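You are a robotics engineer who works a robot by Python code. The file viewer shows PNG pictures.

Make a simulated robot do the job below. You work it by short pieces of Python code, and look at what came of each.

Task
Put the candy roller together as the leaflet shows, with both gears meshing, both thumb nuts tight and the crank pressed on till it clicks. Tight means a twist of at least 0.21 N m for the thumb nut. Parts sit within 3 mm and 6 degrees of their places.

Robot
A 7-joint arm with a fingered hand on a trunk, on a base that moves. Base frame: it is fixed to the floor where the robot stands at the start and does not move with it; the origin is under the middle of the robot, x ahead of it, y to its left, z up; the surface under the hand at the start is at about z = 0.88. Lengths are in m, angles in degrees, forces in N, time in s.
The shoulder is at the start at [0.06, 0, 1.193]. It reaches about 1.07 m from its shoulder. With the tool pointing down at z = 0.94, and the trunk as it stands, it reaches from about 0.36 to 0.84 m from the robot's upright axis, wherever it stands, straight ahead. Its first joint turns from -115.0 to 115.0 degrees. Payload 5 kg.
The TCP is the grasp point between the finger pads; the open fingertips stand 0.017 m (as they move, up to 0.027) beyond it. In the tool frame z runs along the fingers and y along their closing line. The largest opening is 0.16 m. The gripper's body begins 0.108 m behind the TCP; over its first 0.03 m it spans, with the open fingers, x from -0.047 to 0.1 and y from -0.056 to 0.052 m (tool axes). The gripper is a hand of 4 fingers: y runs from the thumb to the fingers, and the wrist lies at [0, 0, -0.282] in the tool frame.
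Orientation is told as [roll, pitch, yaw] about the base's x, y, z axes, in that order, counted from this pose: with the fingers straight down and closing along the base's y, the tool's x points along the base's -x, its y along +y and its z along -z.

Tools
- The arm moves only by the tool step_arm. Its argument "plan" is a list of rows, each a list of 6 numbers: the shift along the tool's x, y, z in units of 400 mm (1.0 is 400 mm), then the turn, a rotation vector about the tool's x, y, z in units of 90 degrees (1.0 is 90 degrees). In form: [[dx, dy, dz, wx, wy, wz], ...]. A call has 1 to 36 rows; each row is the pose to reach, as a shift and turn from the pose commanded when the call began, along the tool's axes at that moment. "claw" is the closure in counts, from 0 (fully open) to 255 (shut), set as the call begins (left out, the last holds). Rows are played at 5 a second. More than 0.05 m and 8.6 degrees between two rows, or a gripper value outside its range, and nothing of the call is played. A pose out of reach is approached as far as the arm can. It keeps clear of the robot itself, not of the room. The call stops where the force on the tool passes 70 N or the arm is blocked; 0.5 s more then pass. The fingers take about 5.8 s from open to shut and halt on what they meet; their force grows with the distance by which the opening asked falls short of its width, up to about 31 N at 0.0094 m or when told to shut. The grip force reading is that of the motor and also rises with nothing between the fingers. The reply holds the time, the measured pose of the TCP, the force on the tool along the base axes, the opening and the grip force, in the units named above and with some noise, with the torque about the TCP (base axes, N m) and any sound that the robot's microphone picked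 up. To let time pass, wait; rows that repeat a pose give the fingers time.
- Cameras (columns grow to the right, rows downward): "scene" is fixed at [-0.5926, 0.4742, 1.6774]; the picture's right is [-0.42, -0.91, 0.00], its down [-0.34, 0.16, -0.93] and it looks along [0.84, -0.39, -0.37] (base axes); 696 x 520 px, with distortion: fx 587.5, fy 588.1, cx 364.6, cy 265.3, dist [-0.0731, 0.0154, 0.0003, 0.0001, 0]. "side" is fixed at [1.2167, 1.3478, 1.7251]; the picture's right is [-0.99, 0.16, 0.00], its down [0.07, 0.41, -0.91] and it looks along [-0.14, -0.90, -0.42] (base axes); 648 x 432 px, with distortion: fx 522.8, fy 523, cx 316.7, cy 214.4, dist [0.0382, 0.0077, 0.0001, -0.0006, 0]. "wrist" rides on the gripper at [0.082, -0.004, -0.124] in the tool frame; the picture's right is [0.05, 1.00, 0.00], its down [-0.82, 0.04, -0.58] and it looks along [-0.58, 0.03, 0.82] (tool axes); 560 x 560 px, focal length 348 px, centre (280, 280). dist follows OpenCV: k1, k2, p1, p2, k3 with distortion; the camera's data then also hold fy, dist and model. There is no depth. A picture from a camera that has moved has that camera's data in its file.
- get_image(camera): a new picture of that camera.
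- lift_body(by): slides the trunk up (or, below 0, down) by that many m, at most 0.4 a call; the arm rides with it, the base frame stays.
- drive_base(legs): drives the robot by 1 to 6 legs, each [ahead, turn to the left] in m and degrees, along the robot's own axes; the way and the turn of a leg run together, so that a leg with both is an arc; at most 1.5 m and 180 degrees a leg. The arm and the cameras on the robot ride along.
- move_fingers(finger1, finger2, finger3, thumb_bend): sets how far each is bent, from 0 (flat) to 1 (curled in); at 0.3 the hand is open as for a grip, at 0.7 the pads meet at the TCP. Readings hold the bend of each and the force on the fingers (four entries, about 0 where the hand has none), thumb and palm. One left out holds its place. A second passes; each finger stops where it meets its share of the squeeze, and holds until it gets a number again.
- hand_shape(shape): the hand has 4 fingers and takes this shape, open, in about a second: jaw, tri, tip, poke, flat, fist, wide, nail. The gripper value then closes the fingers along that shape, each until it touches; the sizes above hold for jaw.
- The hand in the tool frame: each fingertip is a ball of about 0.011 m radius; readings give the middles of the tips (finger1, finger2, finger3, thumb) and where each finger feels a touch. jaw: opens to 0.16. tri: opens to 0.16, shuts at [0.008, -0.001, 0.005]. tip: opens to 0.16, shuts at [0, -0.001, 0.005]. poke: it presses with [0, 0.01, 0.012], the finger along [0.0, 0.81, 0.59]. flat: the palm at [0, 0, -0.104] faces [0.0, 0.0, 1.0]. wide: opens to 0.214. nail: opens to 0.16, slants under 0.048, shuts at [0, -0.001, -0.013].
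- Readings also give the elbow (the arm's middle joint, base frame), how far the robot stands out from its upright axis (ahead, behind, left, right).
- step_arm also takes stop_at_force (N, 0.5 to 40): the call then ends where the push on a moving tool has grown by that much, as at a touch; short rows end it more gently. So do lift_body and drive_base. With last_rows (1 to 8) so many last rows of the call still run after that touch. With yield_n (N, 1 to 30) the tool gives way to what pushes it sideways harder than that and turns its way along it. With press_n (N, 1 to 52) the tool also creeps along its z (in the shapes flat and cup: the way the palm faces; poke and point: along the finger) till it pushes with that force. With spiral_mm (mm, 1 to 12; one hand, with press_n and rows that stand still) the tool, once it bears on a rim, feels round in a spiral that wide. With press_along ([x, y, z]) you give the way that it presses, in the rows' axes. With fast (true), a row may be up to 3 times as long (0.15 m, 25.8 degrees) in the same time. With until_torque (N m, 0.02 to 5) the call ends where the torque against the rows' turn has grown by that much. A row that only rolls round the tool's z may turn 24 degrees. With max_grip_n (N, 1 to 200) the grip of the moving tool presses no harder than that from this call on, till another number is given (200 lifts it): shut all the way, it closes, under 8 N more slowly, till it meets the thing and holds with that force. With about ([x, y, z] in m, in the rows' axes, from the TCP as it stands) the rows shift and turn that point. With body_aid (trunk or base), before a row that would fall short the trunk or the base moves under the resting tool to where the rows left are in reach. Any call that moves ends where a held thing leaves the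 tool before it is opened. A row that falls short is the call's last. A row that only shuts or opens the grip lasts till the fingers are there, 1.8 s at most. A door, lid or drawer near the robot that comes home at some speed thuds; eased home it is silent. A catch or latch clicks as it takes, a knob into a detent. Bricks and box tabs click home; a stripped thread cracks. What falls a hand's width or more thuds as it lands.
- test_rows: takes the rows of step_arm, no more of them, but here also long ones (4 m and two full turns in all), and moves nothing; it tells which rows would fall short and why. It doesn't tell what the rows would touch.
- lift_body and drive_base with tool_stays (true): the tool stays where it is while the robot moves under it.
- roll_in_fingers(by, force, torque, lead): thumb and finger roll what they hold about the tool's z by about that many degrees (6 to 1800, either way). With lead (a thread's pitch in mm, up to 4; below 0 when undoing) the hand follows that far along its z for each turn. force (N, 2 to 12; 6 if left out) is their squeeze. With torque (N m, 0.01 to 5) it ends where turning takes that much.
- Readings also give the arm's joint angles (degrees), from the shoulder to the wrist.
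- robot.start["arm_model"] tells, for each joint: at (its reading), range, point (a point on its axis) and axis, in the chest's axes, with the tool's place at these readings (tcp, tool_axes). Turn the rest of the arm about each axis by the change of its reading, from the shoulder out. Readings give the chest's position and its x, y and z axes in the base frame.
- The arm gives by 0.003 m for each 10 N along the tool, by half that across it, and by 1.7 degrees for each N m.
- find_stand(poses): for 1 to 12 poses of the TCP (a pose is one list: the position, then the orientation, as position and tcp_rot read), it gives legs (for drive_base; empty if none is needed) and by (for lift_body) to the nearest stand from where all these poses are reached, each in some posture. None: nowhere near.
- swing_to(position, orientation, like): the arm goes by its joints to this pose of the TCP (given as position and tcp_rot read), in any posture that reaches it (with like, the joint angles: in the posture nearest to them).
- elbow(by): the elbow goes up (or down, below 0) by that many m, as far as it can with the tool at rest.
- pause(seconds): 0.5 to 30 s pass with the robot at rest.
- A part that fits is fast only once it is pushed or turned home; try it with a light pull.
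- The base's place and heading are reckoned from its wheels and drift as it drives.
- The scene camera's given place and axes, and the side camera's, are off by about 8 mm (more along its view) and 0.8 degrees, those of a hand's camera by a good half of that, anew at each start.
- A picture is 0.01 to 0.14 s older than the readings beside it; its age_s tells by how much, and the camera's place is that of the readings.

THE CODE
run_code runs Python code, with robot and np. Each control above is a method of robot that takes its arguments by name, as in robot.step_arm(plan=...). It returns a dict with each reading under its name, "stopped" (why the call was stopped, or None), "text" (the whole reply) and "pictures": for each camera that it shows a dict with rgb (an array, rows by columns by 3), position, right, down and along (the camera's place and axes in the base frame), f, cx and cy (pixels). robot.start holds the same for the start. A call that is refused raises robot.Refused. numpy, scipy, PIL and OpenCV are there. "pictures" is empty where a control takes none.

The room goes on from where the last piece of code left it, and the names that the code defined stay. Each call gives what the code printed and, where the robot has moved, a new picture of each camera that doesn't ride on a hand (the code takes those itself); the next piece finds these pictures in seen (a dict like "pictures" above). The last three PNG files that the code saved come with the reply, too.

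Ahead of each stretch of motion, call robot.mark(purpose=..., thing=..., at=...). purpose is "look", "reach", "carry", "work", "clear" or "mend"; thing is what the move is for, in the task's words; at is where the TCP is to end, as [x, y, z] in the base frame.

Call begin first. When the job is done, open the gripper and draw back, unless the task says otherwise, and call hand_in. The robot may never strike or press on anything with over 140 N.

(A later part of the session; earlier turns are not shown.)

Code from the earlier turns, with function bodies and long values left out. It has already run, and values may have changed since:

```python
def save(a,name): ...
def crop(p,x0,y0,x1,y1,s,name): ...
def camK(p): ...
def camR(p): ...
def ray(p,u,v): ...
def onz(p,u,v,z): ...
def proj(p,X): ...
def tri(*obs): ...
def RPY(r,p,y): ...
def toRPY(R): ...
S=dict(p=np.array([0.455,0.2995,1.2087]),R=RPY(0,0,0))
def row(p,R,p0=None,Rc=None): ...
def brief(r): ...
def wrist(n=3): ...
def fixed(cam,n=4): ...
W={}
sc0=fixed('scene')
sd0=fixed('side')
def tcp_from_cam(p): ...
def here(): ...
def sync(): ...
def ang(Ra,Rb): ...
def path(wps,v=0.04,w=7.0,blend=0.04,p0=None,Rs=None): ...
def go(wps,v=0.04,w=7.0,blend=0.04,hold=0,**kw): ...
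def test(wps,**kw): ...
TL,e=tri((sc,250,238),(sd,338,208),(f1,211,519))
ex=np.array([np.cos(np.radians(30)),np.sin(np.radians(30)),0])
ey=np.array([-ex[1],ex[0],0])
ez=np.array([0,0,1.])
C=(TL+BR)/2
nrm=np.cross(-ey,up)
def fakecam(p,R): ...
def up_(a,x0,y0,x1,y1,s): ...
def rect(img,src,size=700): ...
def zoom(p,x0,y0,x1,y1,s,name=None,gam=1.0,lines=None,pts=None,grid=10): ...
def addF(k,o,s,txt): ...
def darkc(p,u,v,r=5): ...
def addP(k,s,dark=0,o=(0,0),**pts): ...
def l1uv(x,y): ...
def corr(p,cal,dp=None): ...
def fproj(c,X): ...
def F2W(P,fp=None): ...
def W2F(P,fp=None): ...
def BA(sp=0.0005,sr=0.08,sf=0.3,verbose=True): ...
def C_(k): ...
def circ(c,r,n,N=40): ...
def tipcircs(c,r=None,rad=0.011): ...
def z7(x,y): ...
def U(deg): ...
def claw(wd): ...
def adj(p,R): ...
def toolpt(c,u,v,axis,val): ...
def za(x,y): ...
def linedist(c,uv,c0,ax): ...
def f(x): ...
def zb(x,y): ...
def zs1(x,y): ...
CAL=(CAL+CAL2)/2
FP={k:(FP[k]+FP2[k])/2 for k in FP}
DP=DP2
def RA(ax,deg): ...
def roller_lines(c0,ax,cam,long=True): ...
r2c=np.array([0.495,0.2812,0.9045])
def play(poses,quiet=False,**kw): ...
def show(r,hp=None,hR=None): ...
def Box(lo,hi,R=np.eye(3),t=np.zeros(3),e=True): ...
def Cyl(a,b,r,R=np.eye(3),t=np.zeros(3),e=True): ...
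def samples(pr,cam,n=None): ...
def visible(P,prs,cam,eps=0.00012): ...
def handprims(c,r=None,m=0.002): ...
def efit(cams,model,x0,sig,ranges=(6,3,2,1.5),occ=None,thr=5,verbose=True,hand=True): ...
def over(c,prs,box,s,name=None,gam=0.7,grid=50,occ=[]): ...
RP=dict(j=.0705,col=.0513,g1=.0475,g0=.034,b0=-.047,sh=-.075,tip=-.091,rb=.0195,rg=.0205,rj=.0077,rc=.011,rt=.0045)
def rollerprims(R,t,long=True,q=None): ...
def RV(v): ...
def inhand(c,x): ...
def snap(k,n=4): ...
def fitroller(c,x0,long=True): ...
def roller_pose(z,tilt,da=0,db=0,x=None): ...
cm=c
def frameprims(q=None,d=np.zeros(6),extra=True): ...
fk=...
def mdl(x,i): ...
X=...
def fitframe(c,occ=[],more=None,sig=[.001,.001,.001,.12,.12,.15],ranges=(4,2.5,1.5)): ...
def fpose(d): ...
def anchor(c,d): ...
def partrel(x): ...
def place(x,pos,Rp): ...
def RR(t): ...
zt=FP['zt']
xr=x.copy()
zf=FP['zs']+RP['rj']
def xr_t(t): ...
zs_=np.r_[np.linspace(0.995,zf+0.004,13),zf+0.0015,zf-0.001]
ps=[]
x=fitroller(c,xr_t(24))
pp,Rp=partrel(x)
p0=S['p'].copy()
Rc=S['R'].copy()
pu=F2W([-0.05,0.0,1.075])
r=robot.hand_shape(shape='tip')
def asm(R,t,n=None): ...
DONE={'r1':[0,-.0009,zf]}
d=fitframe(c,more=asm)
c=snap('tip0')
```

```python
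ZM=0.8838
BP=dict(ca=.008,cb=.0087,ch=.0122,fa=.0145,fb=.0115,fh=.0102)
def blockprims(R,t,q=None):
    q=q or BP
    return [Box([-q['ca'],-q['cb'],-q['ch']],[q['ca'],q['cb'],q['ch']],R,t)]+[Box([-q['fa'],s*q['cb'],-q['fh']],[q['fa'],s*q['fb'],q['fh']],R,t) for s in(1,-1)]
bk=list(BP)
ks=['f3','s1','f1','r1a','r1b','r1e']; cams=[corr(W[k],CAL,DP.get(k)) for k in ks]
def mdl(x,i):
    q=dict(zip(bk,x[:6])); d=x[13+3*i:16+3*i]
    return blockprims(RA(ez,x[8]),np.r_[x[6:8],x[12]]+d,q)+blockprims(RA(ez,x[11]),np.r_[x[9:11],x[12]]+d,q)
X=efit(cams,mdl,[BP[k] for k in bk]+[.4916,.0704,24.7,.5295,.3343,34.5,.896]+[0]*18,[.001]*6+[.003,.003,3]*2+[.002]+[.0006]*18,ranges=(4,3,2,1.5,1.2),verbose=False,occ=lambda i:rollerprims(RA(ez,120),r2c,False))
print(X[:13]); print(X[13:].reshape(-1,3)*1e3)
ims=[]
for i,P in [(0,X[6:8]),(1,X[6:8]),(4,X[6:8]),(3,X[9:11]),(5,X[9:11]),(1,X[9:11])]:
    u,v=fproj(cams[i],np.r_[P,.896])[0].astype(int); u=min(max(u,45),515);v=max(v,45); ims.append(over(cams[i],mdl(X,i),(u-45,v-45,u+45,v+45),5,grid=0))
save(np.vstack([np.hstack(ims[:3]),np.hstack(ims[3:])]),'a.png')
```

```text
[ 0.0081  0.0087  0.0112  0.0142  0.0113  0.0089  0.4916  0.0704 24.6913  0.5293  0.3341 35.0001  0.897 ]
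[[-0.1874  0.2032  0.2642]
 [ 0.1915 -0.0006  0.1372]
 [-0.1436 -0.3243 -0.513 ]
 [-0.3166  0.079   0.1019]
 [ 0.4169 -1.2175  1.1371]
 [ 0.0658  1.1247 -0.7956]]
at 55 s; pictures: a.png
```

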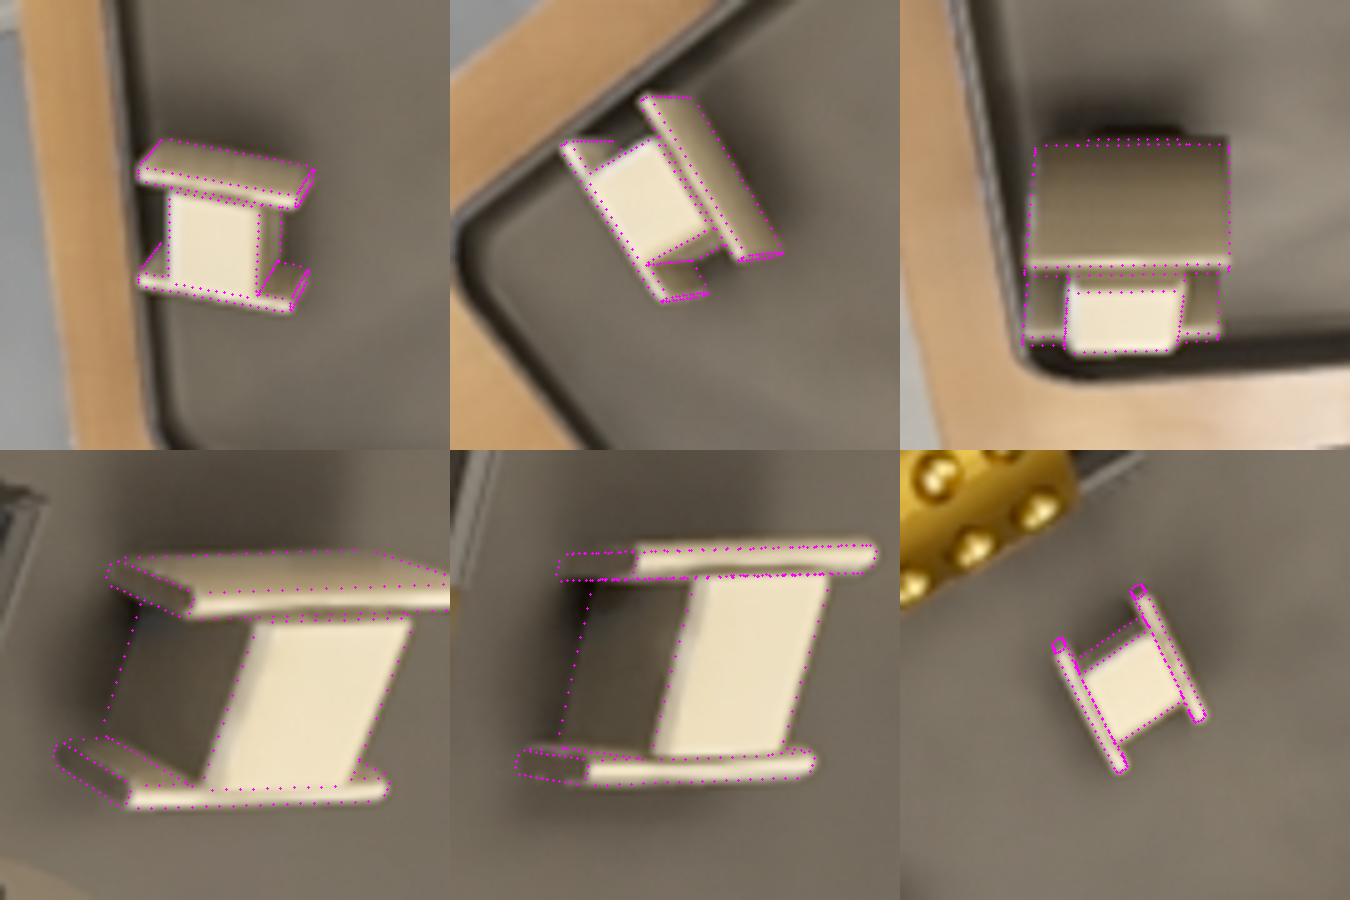

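```python
BP.update(ca=.0081,cb=.0087,ch=.0116,fa=.0142,fb=.0113,fh=.009); ZB=0.8958
BL_={'A':[.4916,.0704,24.7],'B':[.5293,.3341,35.0]}
def fitblock_world(c,b):
    x=efit([c],lambda x,i:blockprims(RA(ez,x[2]),np.r_[x[:2],x[3]]),list(b)+[ZB],[.003,.003,4,.0005],ranges=(8,5,3,2,1.5)); return x
def fitblock(c,x0): return efit([c],lambda x,i:blockprims(*inhand(c,x)),x0,[.002,.002,.002,4,4,4],ranges=(8,5,3,2,1.5))
b=BL_['A']; Rg=RPY(0,0,b[2]); pg=np.array([b[0],b[1],0.9052])
robot.mark(purpose='reach',thing='bearing block',at=pg.tolist())
wps=[(pg+[0.045,-0.02,0.15],RPY(0,0,b[2]-12)),(pg+[0,0,0.045],Rg)]
print(test(wps))
r=go(wps,v=0.02,w=6.5,claw=claw(0.038)); print(r['fingertips'])
c=snap('A1'); x=fitblock_world(c,b); _=over(c,blockprims(RA(ez,x[2]),np.r_[x[:2],x[3]]),(130,60,430,330),3,'a.png')
```

```text
every row is in reach
fingertips at the last pose, as now bent (base frame): [[0.415, 0.164, 0.958], [0.454, 0.151, 0.942], [0.47, 0.189, 0.958], [0.528, -0.01, 0.942]]
t 59.2 stop None | cmd [0.4916 0.0704 0.9502] cam-cmd [ 0.3  1.6 -0.4] read-cmd [ 0.   0.8 -2.4] [-0.  -0.1 24.7] F [-0.2, 0.1, -0.2] T [0.03, 0.0, -0.03] w 0.0384 gf 0.1 [0.1, 0.0, 0.0, 0.1, 0.1, 0.0] J [-3, 14, 10, 139, -13, 32, -106]
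[[0.0299, 0.1251, -0.0148], [0.0, 0.031, 0.0065], [-0.03, 0.1246, -0.0143], [-0.0001, -0.0319, 0.0037]]
fit [0.49195, 0.07107, 23.56231, 0.89596] sd [0.00014, 7e-05, 0.18103, 0.00034] n [214] med 0.32
at 59 s; pictures: scene, side, a.png
```

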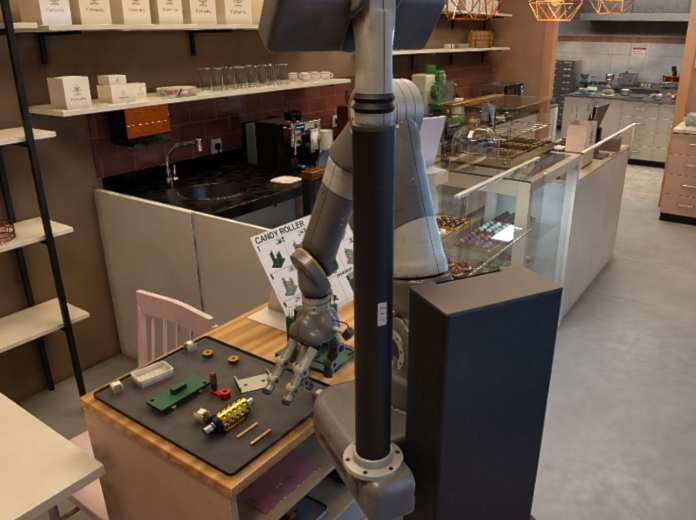

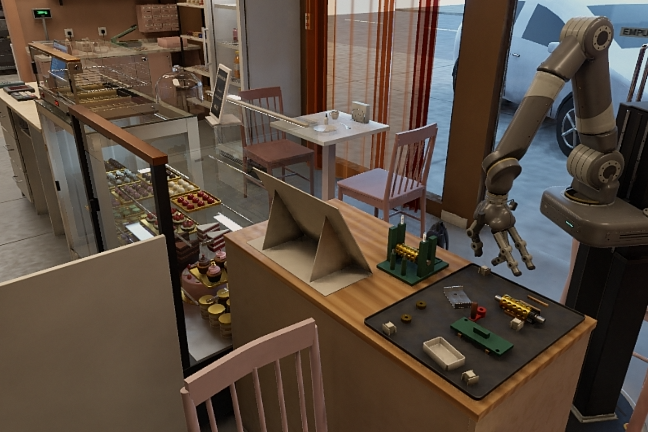

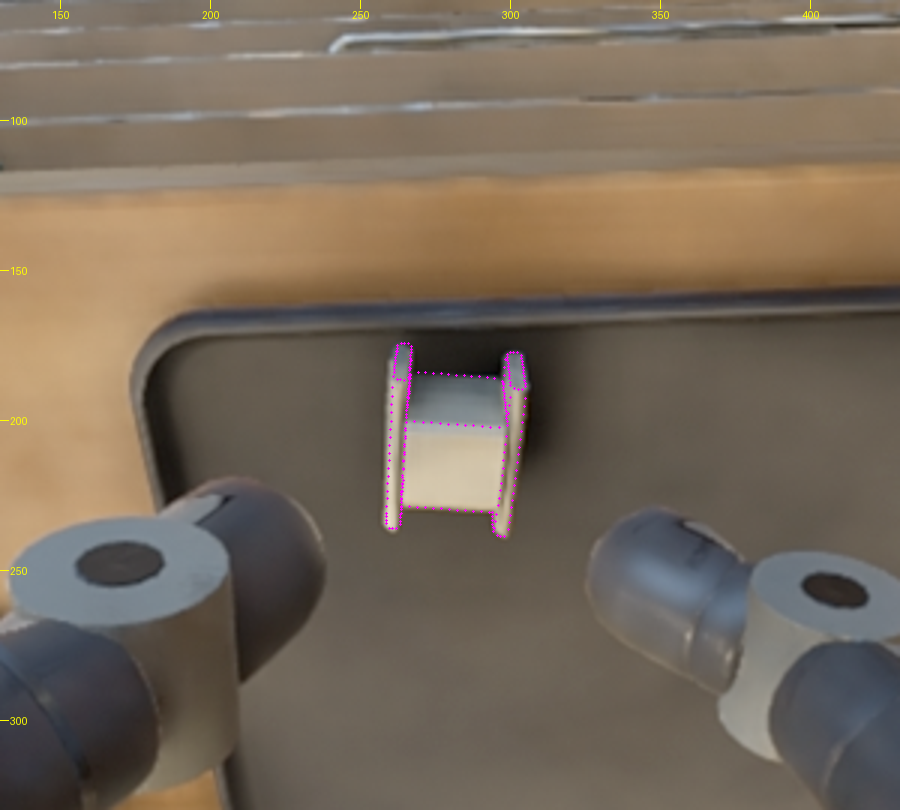

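```python
def cmdxy(c,P): return S['p']+np.array(P,float)-c['tcp']
Rg=RPY(0,0,24.1); pg=cmdxy(c,np.r_[x[:2],0.9055]); pg[2]=0.9060; pg+=Rg@np.array([0,0.0005,0])
r=go([(pg,Rg)],v=0.016)
r=play([(pg,Rg)],claw=255,max_grip_n=9); print(r['fingertips'])
c=snap('A2'); xb=fitblock(c,[0,-.0005,.0095,0,0,0]); _=over(c,blockprims(*inhand(c,xb)),(200,170,360,330),5,'a.png')
```

```text
t 60.6 stop None | cmd [0.4914 0.07   0.906 ] cam-cmd [ 2.6  0.6 -1.2] read-cmd [ 1.2 -0.6 -2.4] [-0.  -0.1 24.2] F [0.0, 0.4, -0.3] T [0.03, 0.03, 0.01] w 0.0384 gf 0.0 [0.0, 0.0, 0.0, 0.1, 0.1, 0.0] J [-4, 21, 8, 139, -14, 23, -101]
t 62.1 stop None | cmd [0.4914 0.07   0.906 ] cam-cmd [ 2.3  0.7 -1.1] read-cmd [ 1.  -0.5 -2.4] [-0.  -0.1 24.2] F [0.1, -0.1, 0.2] T [-0.01, 0.06, -0.02] w 0.018 gf 9.1 [0.1, 7.9, 0.1, 0.0, 7.9, 0.0] J [-4, 21, 8, 139, -14, 23, -101]
   >> ['mean force: [-0.08, -0.09, 0.18]', 'touch: [-, [0.0003, 0.0111, 0.0065], -, [0.0, -0.0127, 0.0038]]']
[[0.0295, 0.1126, -0.0048], [0.0003, 0.019, 0.0055], [-0.03, 0.1132, -0.0052], [-0.0008, -0.0235, 0.004]]
fit [0.00028, -0.00103, 0.01004, 0.7186, -0.74527, 0.03737] sd [0.00016, 3e-05, 0.00028, 0.21245, 0.21299, 0.1881] n [156] med 0.22
at 62 s; pictures: scene, side, a.png
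```

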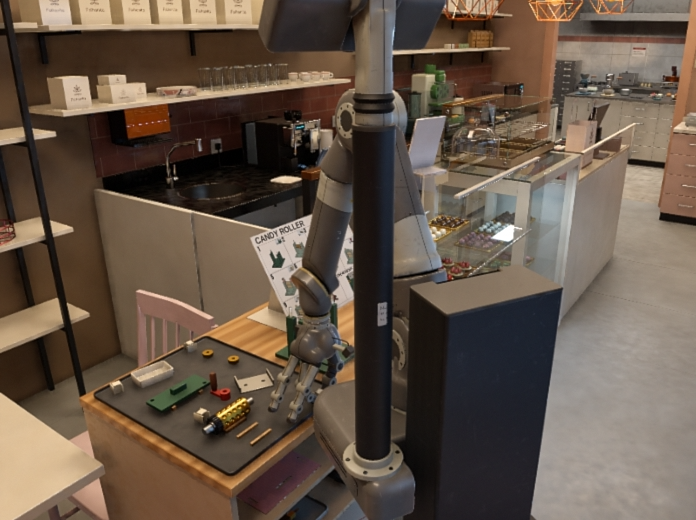

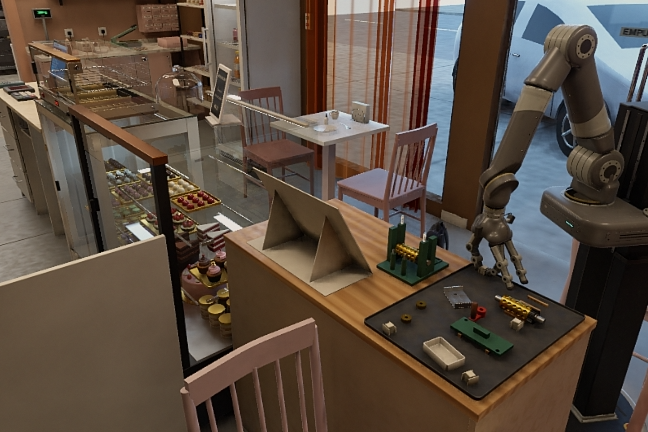

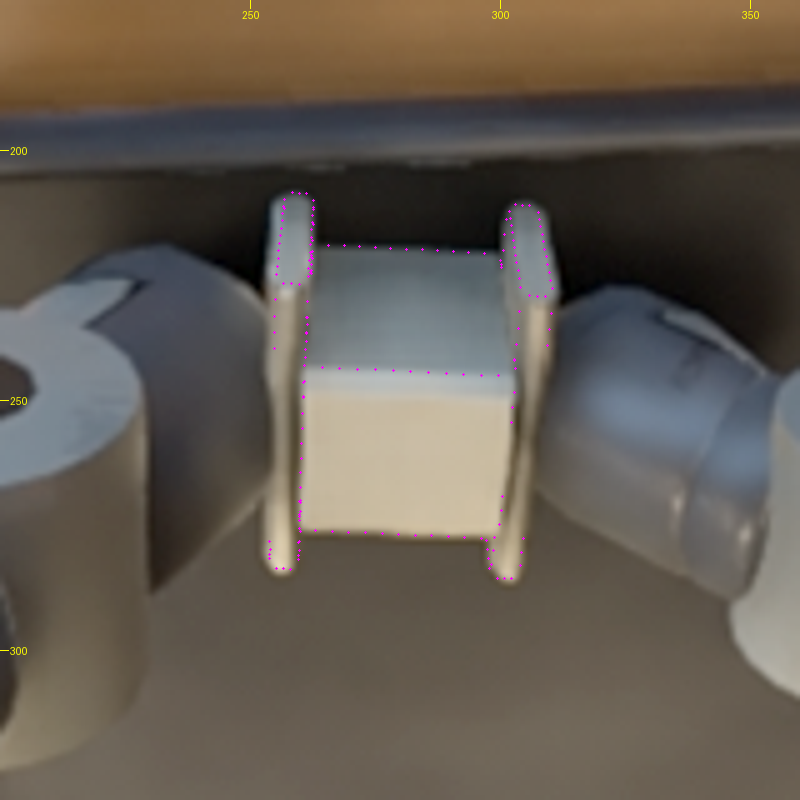

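```python
BP.update(c1=.0018,c2=.0018,ch=.012)
def blockprims(R,t,q=None):
    q=q or BP
    return [Box([-q['ca'],-q['cb'],-q['ch']+q['c2']],[q['ca'],q['cb'],q['ch']-q['c2']],R,t),Box([-q['ca']+q['c1'],-q['cb'],-q['ch']],[q['ca']-q['c1'],q['cb'],q['ch']],R,t)]+[Box([-q['fa'],s*q['cb'],-q['fh']],[q['fa'],s*q['fb'],q['fh']],R,t) for s in(1,-1)]
bm=(FP['Bi']+FP['Bo'])/2; zlow=zf+RP['rj']+0.012
Rh=RPY(0,0,FP['th']); ph=F2W([0,bm,zt+0.020])-Rh@xb[:3]
robot.mark(purpose='carry',thing='bearing block',at=(F2W([0,bm,zlow+0.02])).tolist())
r=go([(S['p']+[0,0,0.05],S['R']),(F2W([-0.07,bm+0.01,1.06]),Rh),(ph+[0,0,0.02],Rh),(ph,Rh)],v=0.028,blend=0.015)
c=snap('A3')
bk=list(BP); cams=[c,corr(W['A1'],CAL),corr(W['r1a'],CAL),corr(W['r1b'],CAL)]
def mdl(x,i):
    q=dict(zip(bk,x[:8]))
    if i==0: return blockprims(*inhand(c,x[8:14]),q)
    y=x[14+4*(i-1):18+4*(i-1)]; return blockprims(RA(ez,y[3]),y[:3],q)
X=efit(cams,mdl,[BP[k] for k in bk]+list(xb)+[.4919,.0711,ZB,24,.5290,.3342,ZB,35,.4920,.0692,ZB+.001,24.5],[.0005,.0005,.0005,.0001,.0001,.0005,.001,.001]+[.001]*3+[2]*3+[.002,.002,.001,2]*3,ranges=(4,3,2,1.5,1.2),verbose=False)
print(dict(zip(bk,X[:8].round(4))),X[8:])
BP.update(zip(bk,X[:8])); xb=X[8:14]
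d=fitframe(c,blockprims(*inhand(c,xb)),more=asm); anchor(c,d); pp,Rp=partrel(xb); print(pp-[0,bm,zt],toRPY(Rp))
_=over(c,frameprims(FP,d)+asm(*fpose(d))+blockprims(*inhand(c,xb)),(120,40,400,340),3.6,'a.png')
```

```text
t 65.2 stop None | cmd [0.6733 0.0561 1.0398] cam-cmd [-1.   0.1 -2.6] read-cmd [-1.6 -1.1 -1.4] [ 0.2 -0.1 31.7] F [-0.2, -0.6, 0.3] T [0.02, -0.02, 0.01] w 0.018 gf 8.8 [0.1, 8.0, 0.0, 0.0, 8.1, 0.0] J [1, 23, 8, 105, -20, 60, -129]
   >> ['touch: [-, [0.0003, 0.0109, 0.0065], -, [0.0005, -0.0111, 0.0041]]']
{'ca': np.float64(0.0081), 'cb': np.float64(0.0086), 'ch': np.float64(0.0111), 'fa': np.float64(0.0143), 'fb': np.float64(0.0117), 'fh': np.float64(0.0082), 'c1': np.float64(0.0), 'c2': np.float64(0.0)} [ 0.0009 -0.0012  0.0089  1.5673  0.3329 -0.0097  0.4918  0.071   0.8965 24.4368  0.5321  0.3356  0.8927 34.8676  0.4922  0.0688  0.8975 25.2153]
fit [-0.00053, -0.00063, -0.00051, 0.0412, -0.0271, -0.12102] sd [5e-05, 3e-05, 6e-05, 0.02339, 0.02904, 0.02378] n [923] med 0.37
[-0.0007  0.0007  0.019 ] [-1.43    0.319   0.0744]
at 65 s; pictures: scene, side, a.png
```

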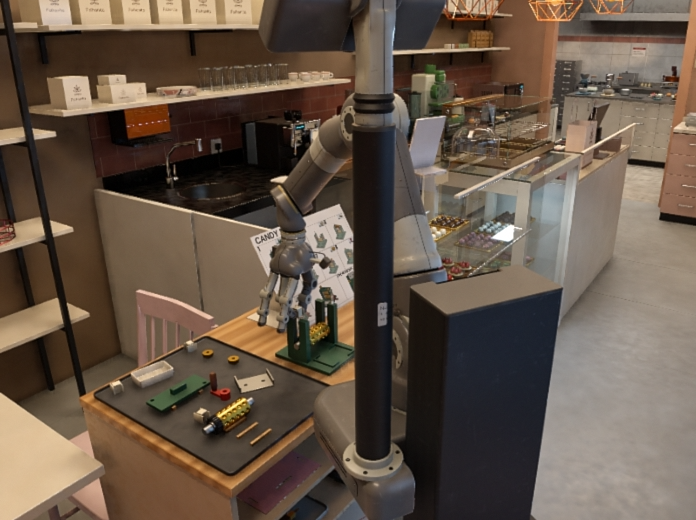

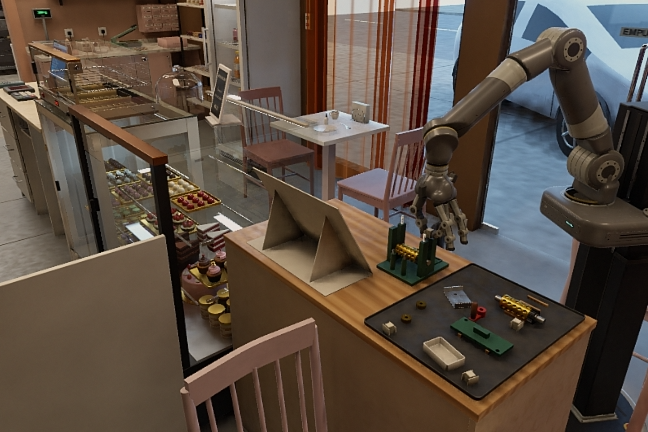

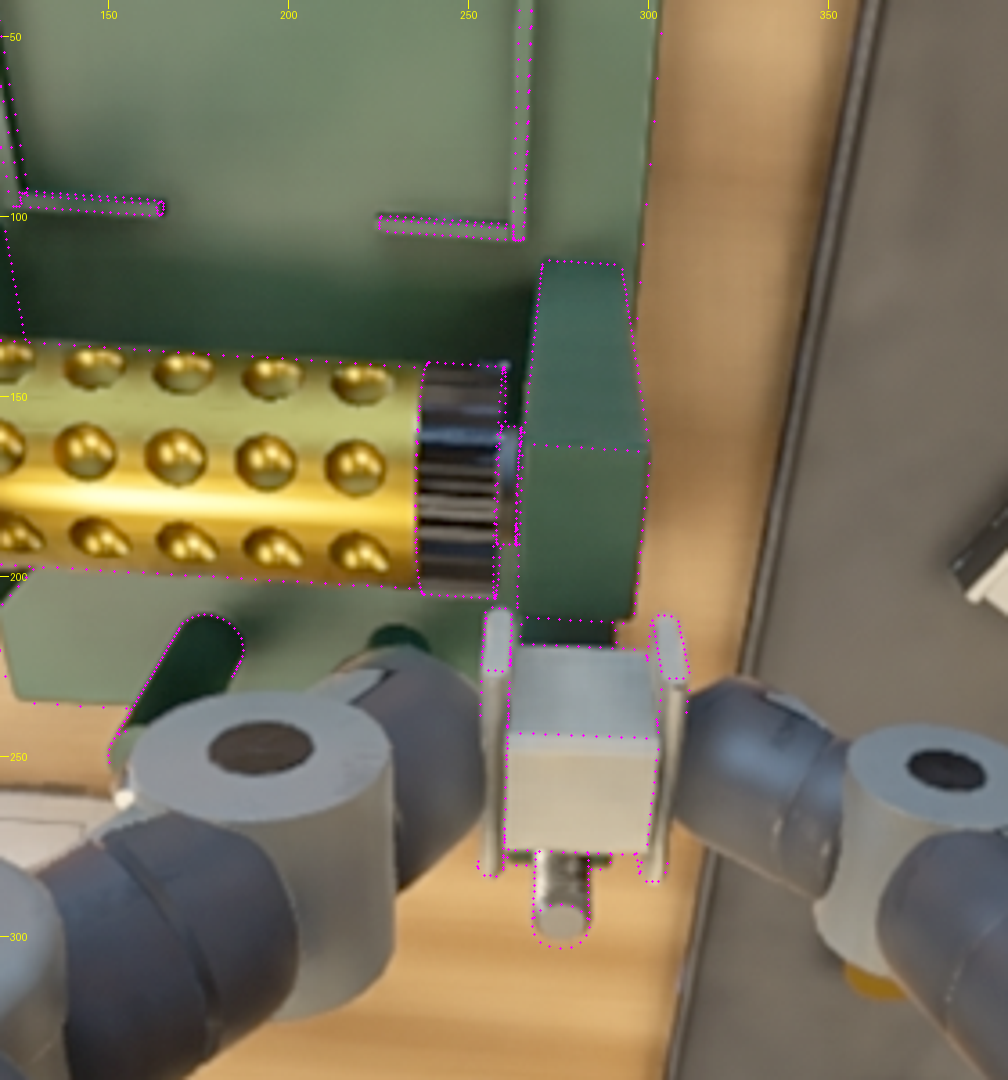

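```python
BP.update(ca=.0081,cb=.0086,ch=.0112,fa=.0143,fb=.0116,fh=.0086)
def blockprims(R,t,q=None):
    q=q or BP
    return [Box([-q['ca'],-q['cb'],-q['ch']],[q['ca'],q['cb'],q['ch']],R,t)]+[Box([-q['fa'],s*q['cb'],-q['fh']],[q['fa'],s*q['fb'],q['fh']],R,t) for s in(1,-1)]
xb[3:6]=[1.2,0,0]
zs_=list(zt+np.array([.016,.013,.010,.007,.004,.0,-.005]))+list(np.linspace(zt-.010,0.9655,8))
r=play([place(xb,[0,bm,z],RPY(0,0,0)) for z in zs_],stop_at_force=4)
c=snap('A4'); d=fitframe(c,blockprims(*inhand(c,xb)),more=asm); anchor(c,d); pp,Rp=partrel(xb); print(pp-[0,bm,0],toRPY(Rp))
_=over(c,frameprims(FP,d)+asm(*fpose(d))+blockprims(*inhand(c,xb)),(100,100,420,460),2.4,'a.png')
```

```text
t 68.6 stop None | cmd [0.6744 0.0558 0.9765] cam-cmd [ 1.1 -0.6 -2. ] read-cmd [ 1.  -0.5 -2.1] [ 1.   0.1 31.7] F [-0.6, 0.7, -0.3] T [0.0, 0.01, 0.02] w 0.018 gf 9.0 [0.0, 8.4, 0.1, 0.0, 8.2, 0.1] J [1, 30, 8, 107, -18, 52, -126]
   >> ['touch: [-, [-0.0001, 0.0109, 0.0062], -, [0.0008, -0.0122, 0.0037]]']
fit [0.00054, -0.0011, -0.00045, -0.0709, -0.3251, -0.18365] sd [5e-05, 4e-05, 6e-05, 0.03065, 0.03564, 0.03232] n [777] med 0.48
[ 0.0005 -0.0006  0.9662] [0.0296 0.3171 0.1515]
at 69 s; pictures: scene, side, a.png
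```

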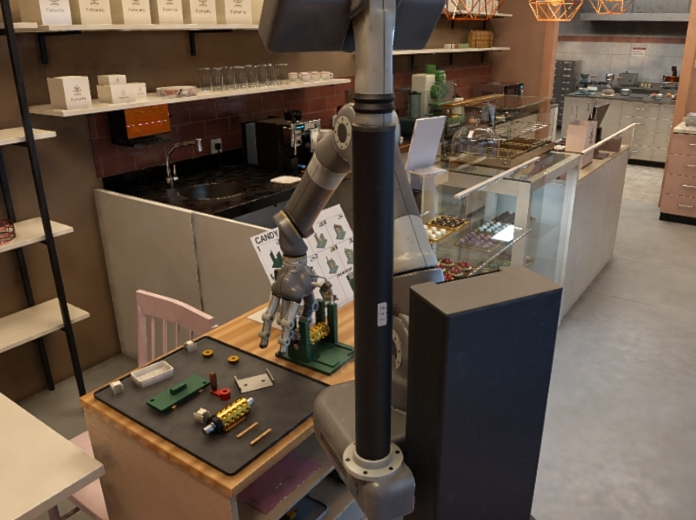

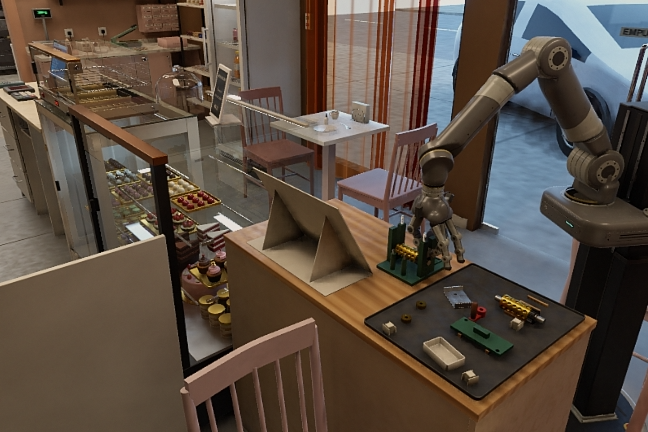

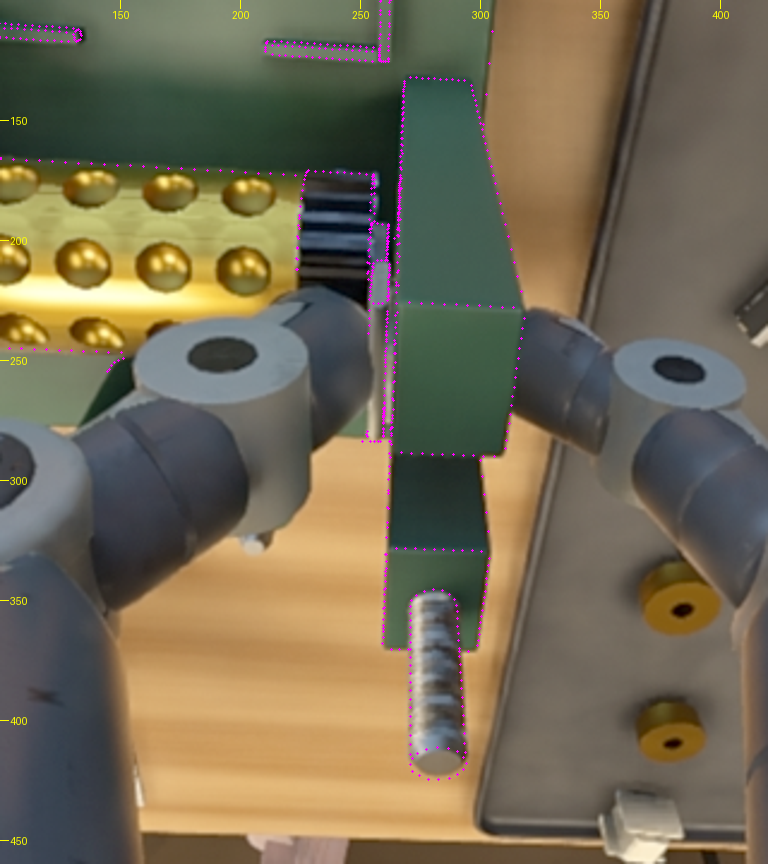

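```python
robot.mark(purpose='clear',thing='bearing block',at=(S['p']*[1,1,0]+[0,0,1.07]).tolist())
r=play([(S['p'],S['R'])],claw=claw(0.038))
c=snap('A5'); d=fitframe(c,more=asm); Rf,tf=fpose(d)
a1=over(c,frameprims(FP,d)+asm(Rf,tf)+blockprims(Rf,tf+Rf@[0,bm,zlow]),(200,150,330,300),5)
a2=zoom(c,200,150,330,300,5,gam=.7,grid=0)
ks=['s1','f1','A3','A5']; cams=[corr(W[k],CAL,DP.get(k)) for k in ks]
xD=efit(cams,lambda x,i:blockprims(RA(ez,x[2]),np.r_[x[:2],ZB]+x[3+3*i:6+3*i]),[.849,.302,105]+[0]*12,[.005,.005,10]+[.0007]*12,ranges=(6,4,3,2,1.5),verbose=False); print(xD[:3])
ims=[]
for cc in cams:
    u,v=fproj(cc,np.r_[xD[:2],ZB])[0].astype(int); ims.append(over(cc,blockprims(RA(ez,xD[2]),np.r_[xD[:2],ZB]),(u-32,v-32,u+33,v+33),5,grid=0))
save(np.vstack([np.hstack([a1,a2]),np.hstack(ims)]),'a.png')
```

```text
t 70.1 stop None | cmd [0.6744 0.0558 0.9765] cam-cmd [ 1.  -0.5 -1.9] read-cmd [ 0.9 -0.5 -1.9] [ 1.   0.1 31.7] F [-0.4, 0.0, 0.0] T [-0.03, -0.02, 0.0] w 0.0369 gf 0.0 [0.0, 0.1, 0.1, 0.0, 0.1, 0.1] J [1, 29, 8, 107, -18, 52, -126]
   >> ['mean force: [-0.01, 0.02, -0.08]']
fit [0.00052, -0.00105, -0.00039, -0.04284, -0.09974, -0.02814] sd [4e-05, 3e-05, 6e-05, 0.02586, 0.02959, 0.0203] n [847] med 0.37
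[  0.8589   0.3031 110.48  ]
at 70 s; pictures: scene, side, a.png
```

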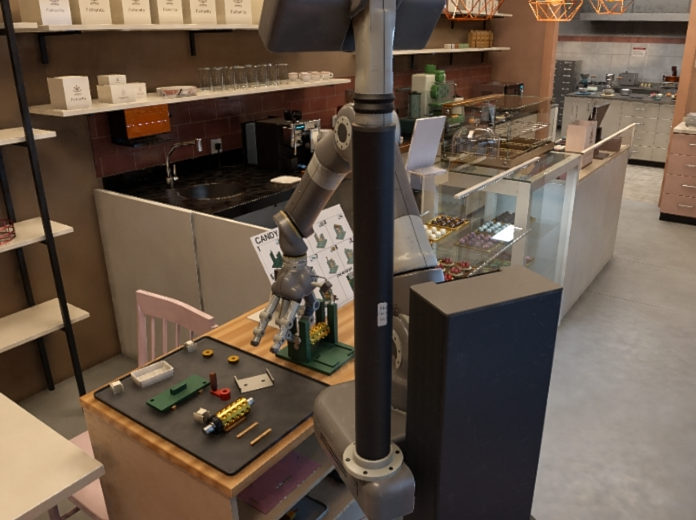

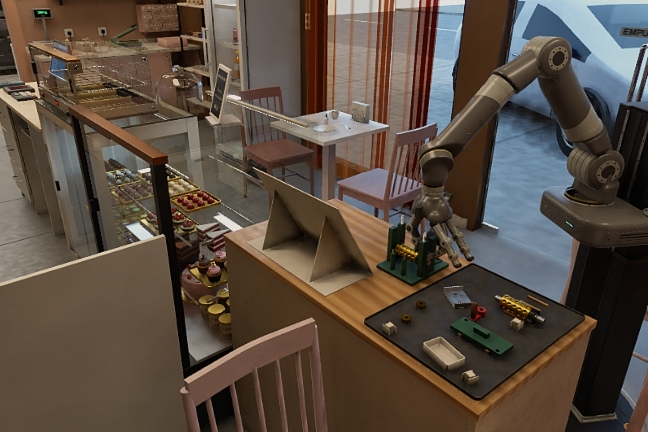

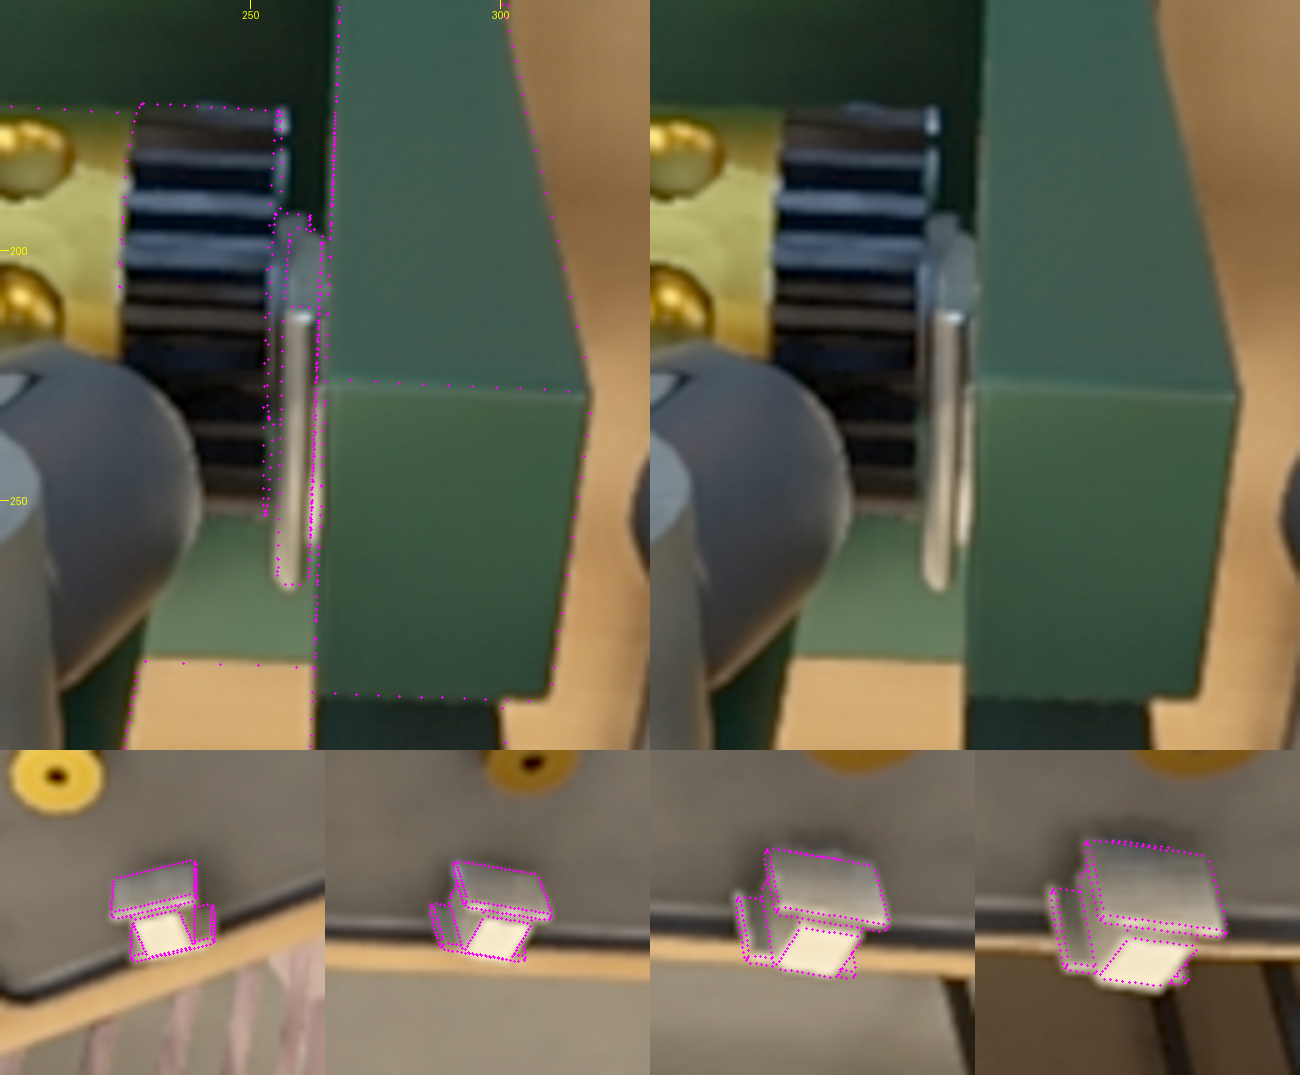

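```python
DONE['bl']=[0,bm,zlow]
def asm(R,t):
    L=[]; Rr=R@RPY(0,0,-90)
    for k,v in DONE.items():
        if k in('r1','r2'): L+=rollerprims(Rr,t+R@np.array(v),k=='r1')
        elif k[0]=='b': L+=blockprims(R,t+R@np.array(v))
    return L
cA3=corr(W['A3'],CAL); cA5=corr(W['A5'],CAL); cs1=C_('s1'); cf1=C_('f1')
print('chair top right',tri((cs1,300,457),(cf1,263,478),(sd0,313,319)),'left',tri((sc0,137,291),(sd0,184,380)))
print('chair lower',tri((cs1,219,363),(cf1,267,369)))
save(np.hstack([zoom(cA5,290,410,440,490,4,grid=10),zoom(cs1,220,280,370,360,4,grid=10)]),'a.png')
zoom(corr(W['A2'],CAL),100,100,400,330,3,'b.png',grid=20)
```

```text
chair top right (array([1.1012, 0.3219, 0.994 ]), [0.0485, 0.0721, 0.0431]) left (array([1.3611, 0.4005, 0.8795]), [0.0146, 0.0146])
chair lower (array([1.0385, 0.2007, 0.8503]), [0.0005, 0.0005])
at 70 s; pictures: a.png, b.png
```

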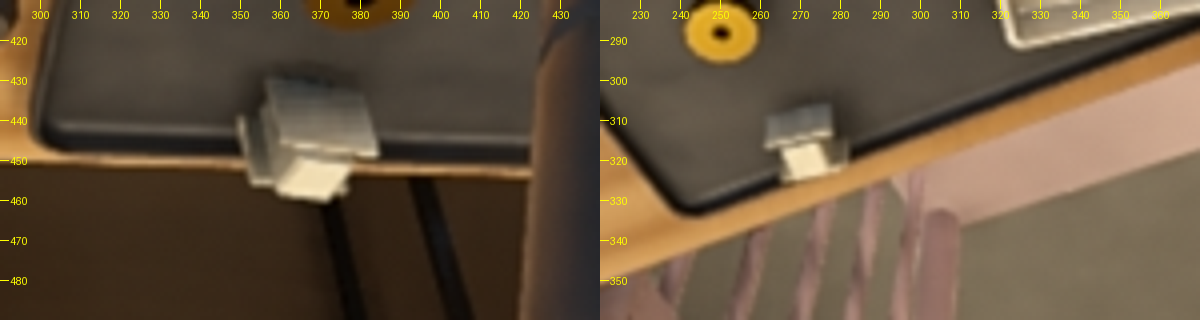

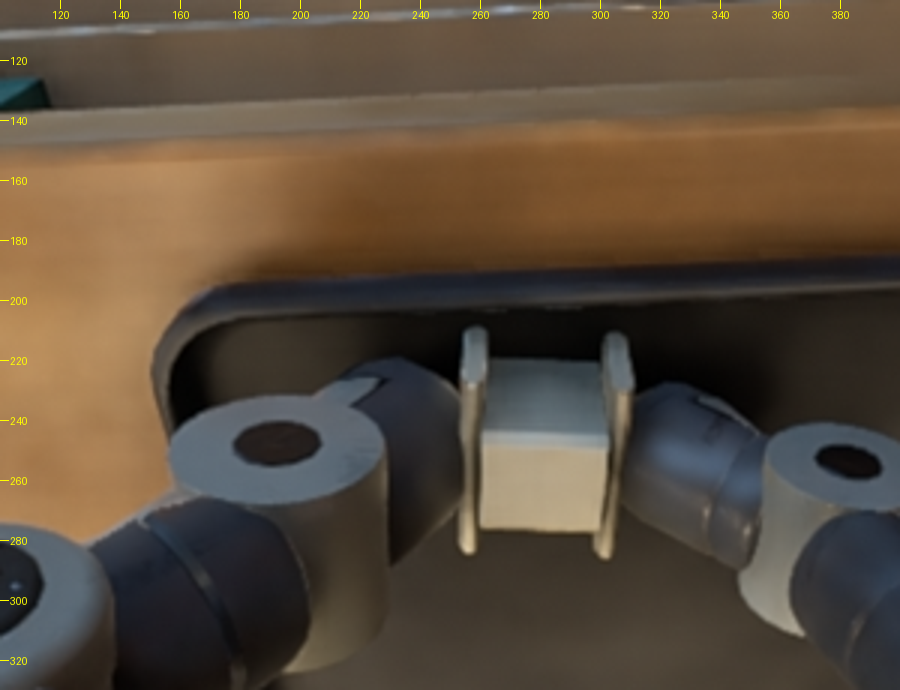

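```python
nD=U(20.5); X1=onz(cA5,400,443,ZM); print('rim foot',(X1[:2]-xD[:2])@ex[:2],'top',[(round((onz(cA5,400,451,ZM+h)[:2]-xD[:2])@ex[:2],4),round((onz(cs1,300,314,ZM+h)[:2]-xD[:2])@ex[:2],4)) for h in(.003,.005,.007)])
b=xD[:3]; Rg=RPY(0,0,b[2]-180); pg=np.array([b[0],b[1],0.906])
robot.mark(purpose='reach',thing='bearing block',at=pg.tolist())
p0=S['p'].copy()
wps=[([p0[0],p0[1],1.075],S['R']),(pg+[-0.03,-0.04,0.11],RPY(0,0,b[2]-170)),(pg+[0,0,0.045],Rg)]
t=test(wps+[(pg,Rg)]); print(t)
r=go(wps,v=0.032,w=7.5,blend=0.015,claw=claw(0.033))
c=snap('D1'); x=fitblock_world(c,b); _=over(c,blockprims(RA(ez,x[2]),np.r_[x[:2],x[3]]),(130,60,430,330),3,'a.png')
```

```text
rim foot 0.015651878371495908 top [(np.float64(0.0277), np.float64(0.026)), (np.float64(0.0241), np.float64(0.0244)), (np.float64(0.0204), np.float64(0.0227))]
every row is in reach
fingertips at the last pose, as now bent (base frame): [[0.963, 0.374, 0.918], [0.887, 0.313, 0.898], [0.986, 0.318, 0.919], [0.83, 0.292, 0.9]]
t 74.6 stop None | cmd [0.8589 0.3031 0.951 ] cam-cmd [-0.9  1.7 -1. ] read-cmd [-2.2  1.1 -1.7] [ -0.3  -0.1 -69.7] F [0.2, -0.7, -0.3] T [0.01, 0.01, 0.02] w 0.0319 gf 0.0 [0.0, 0.1, 0.1, 0.1, 0.0, 0.1] J [-26, 70, -11, 34, -16, 91, -27]
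fit [0.85794, 0.3036, 110.8916, 0.89511] sd [6e-05, 0.00013, 0.15531, 0.00032] n [194] med 0.18
at 75 s; pictures: scene, side, a.png
```

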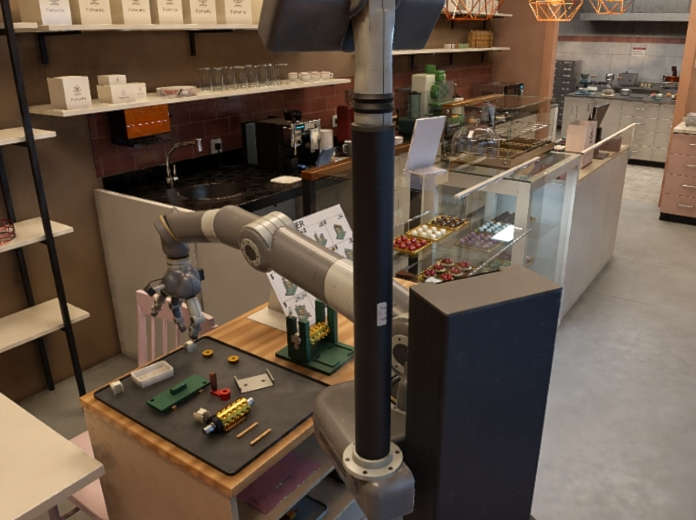

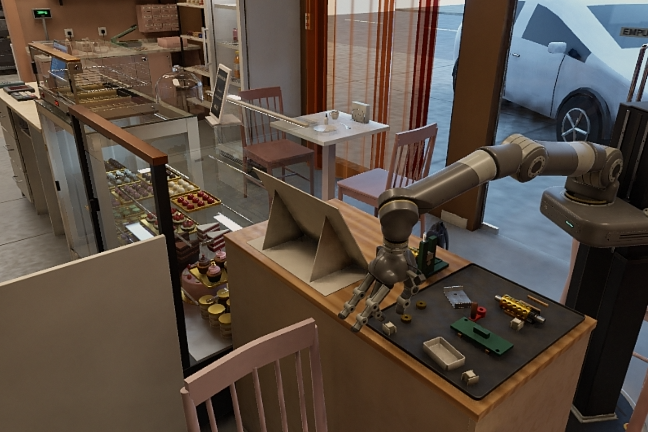

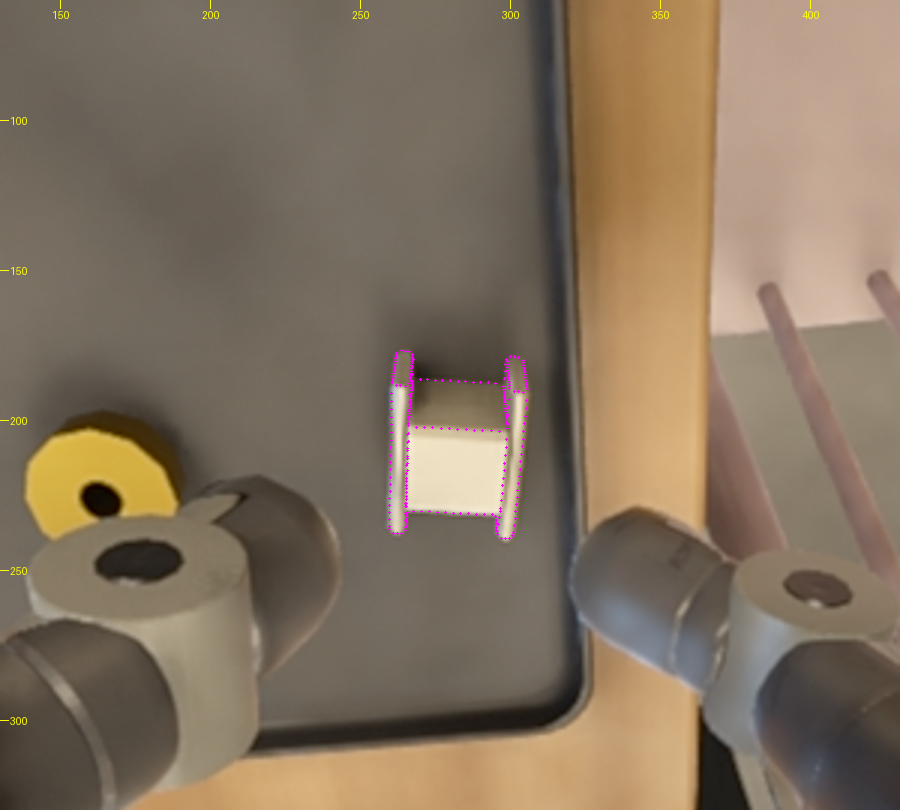

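```python
Rg=RPY(4,0,x[2]-180); pg=cmdxy(c,np.r_[x[:2],0.9055]); pg[2]=0.9084
r=go([(pg,Rg)],v=0.016)
r=play([(pg,Rg)],claw=255,max_grip_n=9)
c=snap('D2'); xb=fitblock(c,[0,-.001,.011,4,0,0]); _=over(c,blockprims(*inhand(c,xb)),(200,170,360,330),4,'a.png')
Rh=RPY(0,0,FP['th']-180)@RV([xb[3],0,0]).T; ph=F2W([0,-bm,zt+0.021])-Rh@xb[:3]
wps=[(S['p']+[-0.003,-0.002,0.05],S['R']),(F2W([0.09,0.13,1.075]),RPY(4,0,-105)),(F2W([0.03,-bm+0.01,1.08]),Rh),(ph+[0,0,0.025],Rh),(ph,Rh)]
print(test(wps))
for p,R in path(wps,v=0.028,blend=0.015)[::2]:
    T=p+np.array([[.03,.125,0],[-.03,.125,0],[.1,0,-.11],[0,-.06,-.05]])@R.T
    print(((T-C)@nrm).round(3),((T-TL)@ey).round(3),T[:,2].round(3))
```

```text
t 76.1 stop None | cmd [0.8588 0.3019 0.9084] cam-cmd [ 0.8  0.2 -0.9] read-cmd [ 0.6 -1.  -1.4] [  4.1   0.1 -69.4] F [0.4, 0.2, -0.9] T [-0.01, 0.03, 0.01] w 0.0319 gf 0.1 [0.1, 0.1, 0.1, 0.0, 0.0, 0.0] J [-27, 67, -9, 47, -11, 74, -22]
t 77.8 stop None | cmd [0.8588 0.3019 0.9084] cam-cmd [ 0.2  1.1 -1.5] read-cmd [ 0.2  0.2 -1.2] [  4.    0.1 -69.2] F [2.6, 1.2, -0.5] T [-0.01, -0.01, 0.03] w 0.0205 gf 8.8 [0.1, 8.3, 0.0, 0.0, 5.8, 0.0] J [-27, 67, -9, 47, -11, 74, -22]
   >> ['mean force: [1.18, 0.54, 0.39]', 'touch: [-, [-0.0019, 0.0192, 0.0087], -, [0.0001, -0.0053, 0.0044]]']
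fit [0.00053, 0.00209, 0.01082, 2.75642, -0.35145, -4.13655] sd [0.00025, 6e-05, 0.00042, 0.60466, 0.33275, 0.30195] n [70] med 0.26
every row is in reach
fingertips at the last pose, as now bent (base frame): [[0.818, -0.123, 1.049], [0.748, -0.067, 1.035], [0.767, -0.155, 1.048], [0.726, -0.031, 1.036]]
[-0.237 -0.229 -0.082 -0.056] [0.237 0.178 0.327 0.238] [0.93  0.93  1.031 0.967]
[-0.2   -0.19  -0.049 -0.019] [0.229 0.17  0.324 0.237] [0.975 0.975 1.076 1.012]
[-0.146 -0.129 -0.007  0.032] [0.198 0.142 0.309 0.234] [1.002 1.002 1.103 1.039]
[-0.089 -0.065  0.034  0.082] [0.168 0.115 0.293 0.231] [1.03  1.03  1.131 1.067]
[-0.03   0.     0.077  0.132] [0.138 0.09  0.274 0.228] [1.058 1.058 1.159 1.095]
[0.027 0.063 0.115 0.175] [0.105 0.063 0.248 0.219] [1.083 1.083 1.184 1.12 ]
[0.057 0.1   0.119 0.182] [0.032 0.    0.181 0.176] [1.084 1.084 1.187 1.123]
[0.089 0.137 0.123 0.186] [-0.038 -0.058  0.108  0.129] [1.085 1.085 1.188 1.125]
[0.124 0.174 0.132 0.189] [-0.103 -0.11   0.034  0.079] [1.086 1.086 1.189 1.126]
[0.152 0.203 0.151 0.204] [-0.134 -0.136 -0.002  0.052] [1.07  1.07  1.174 1.111]
[0.143 0.194 0.142 0.195] [-0.135 -0.137 -0.003  0.051] [1.047 1.047 1.151 1.088]
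at 78 s; pictures: scene, side, a.png
```

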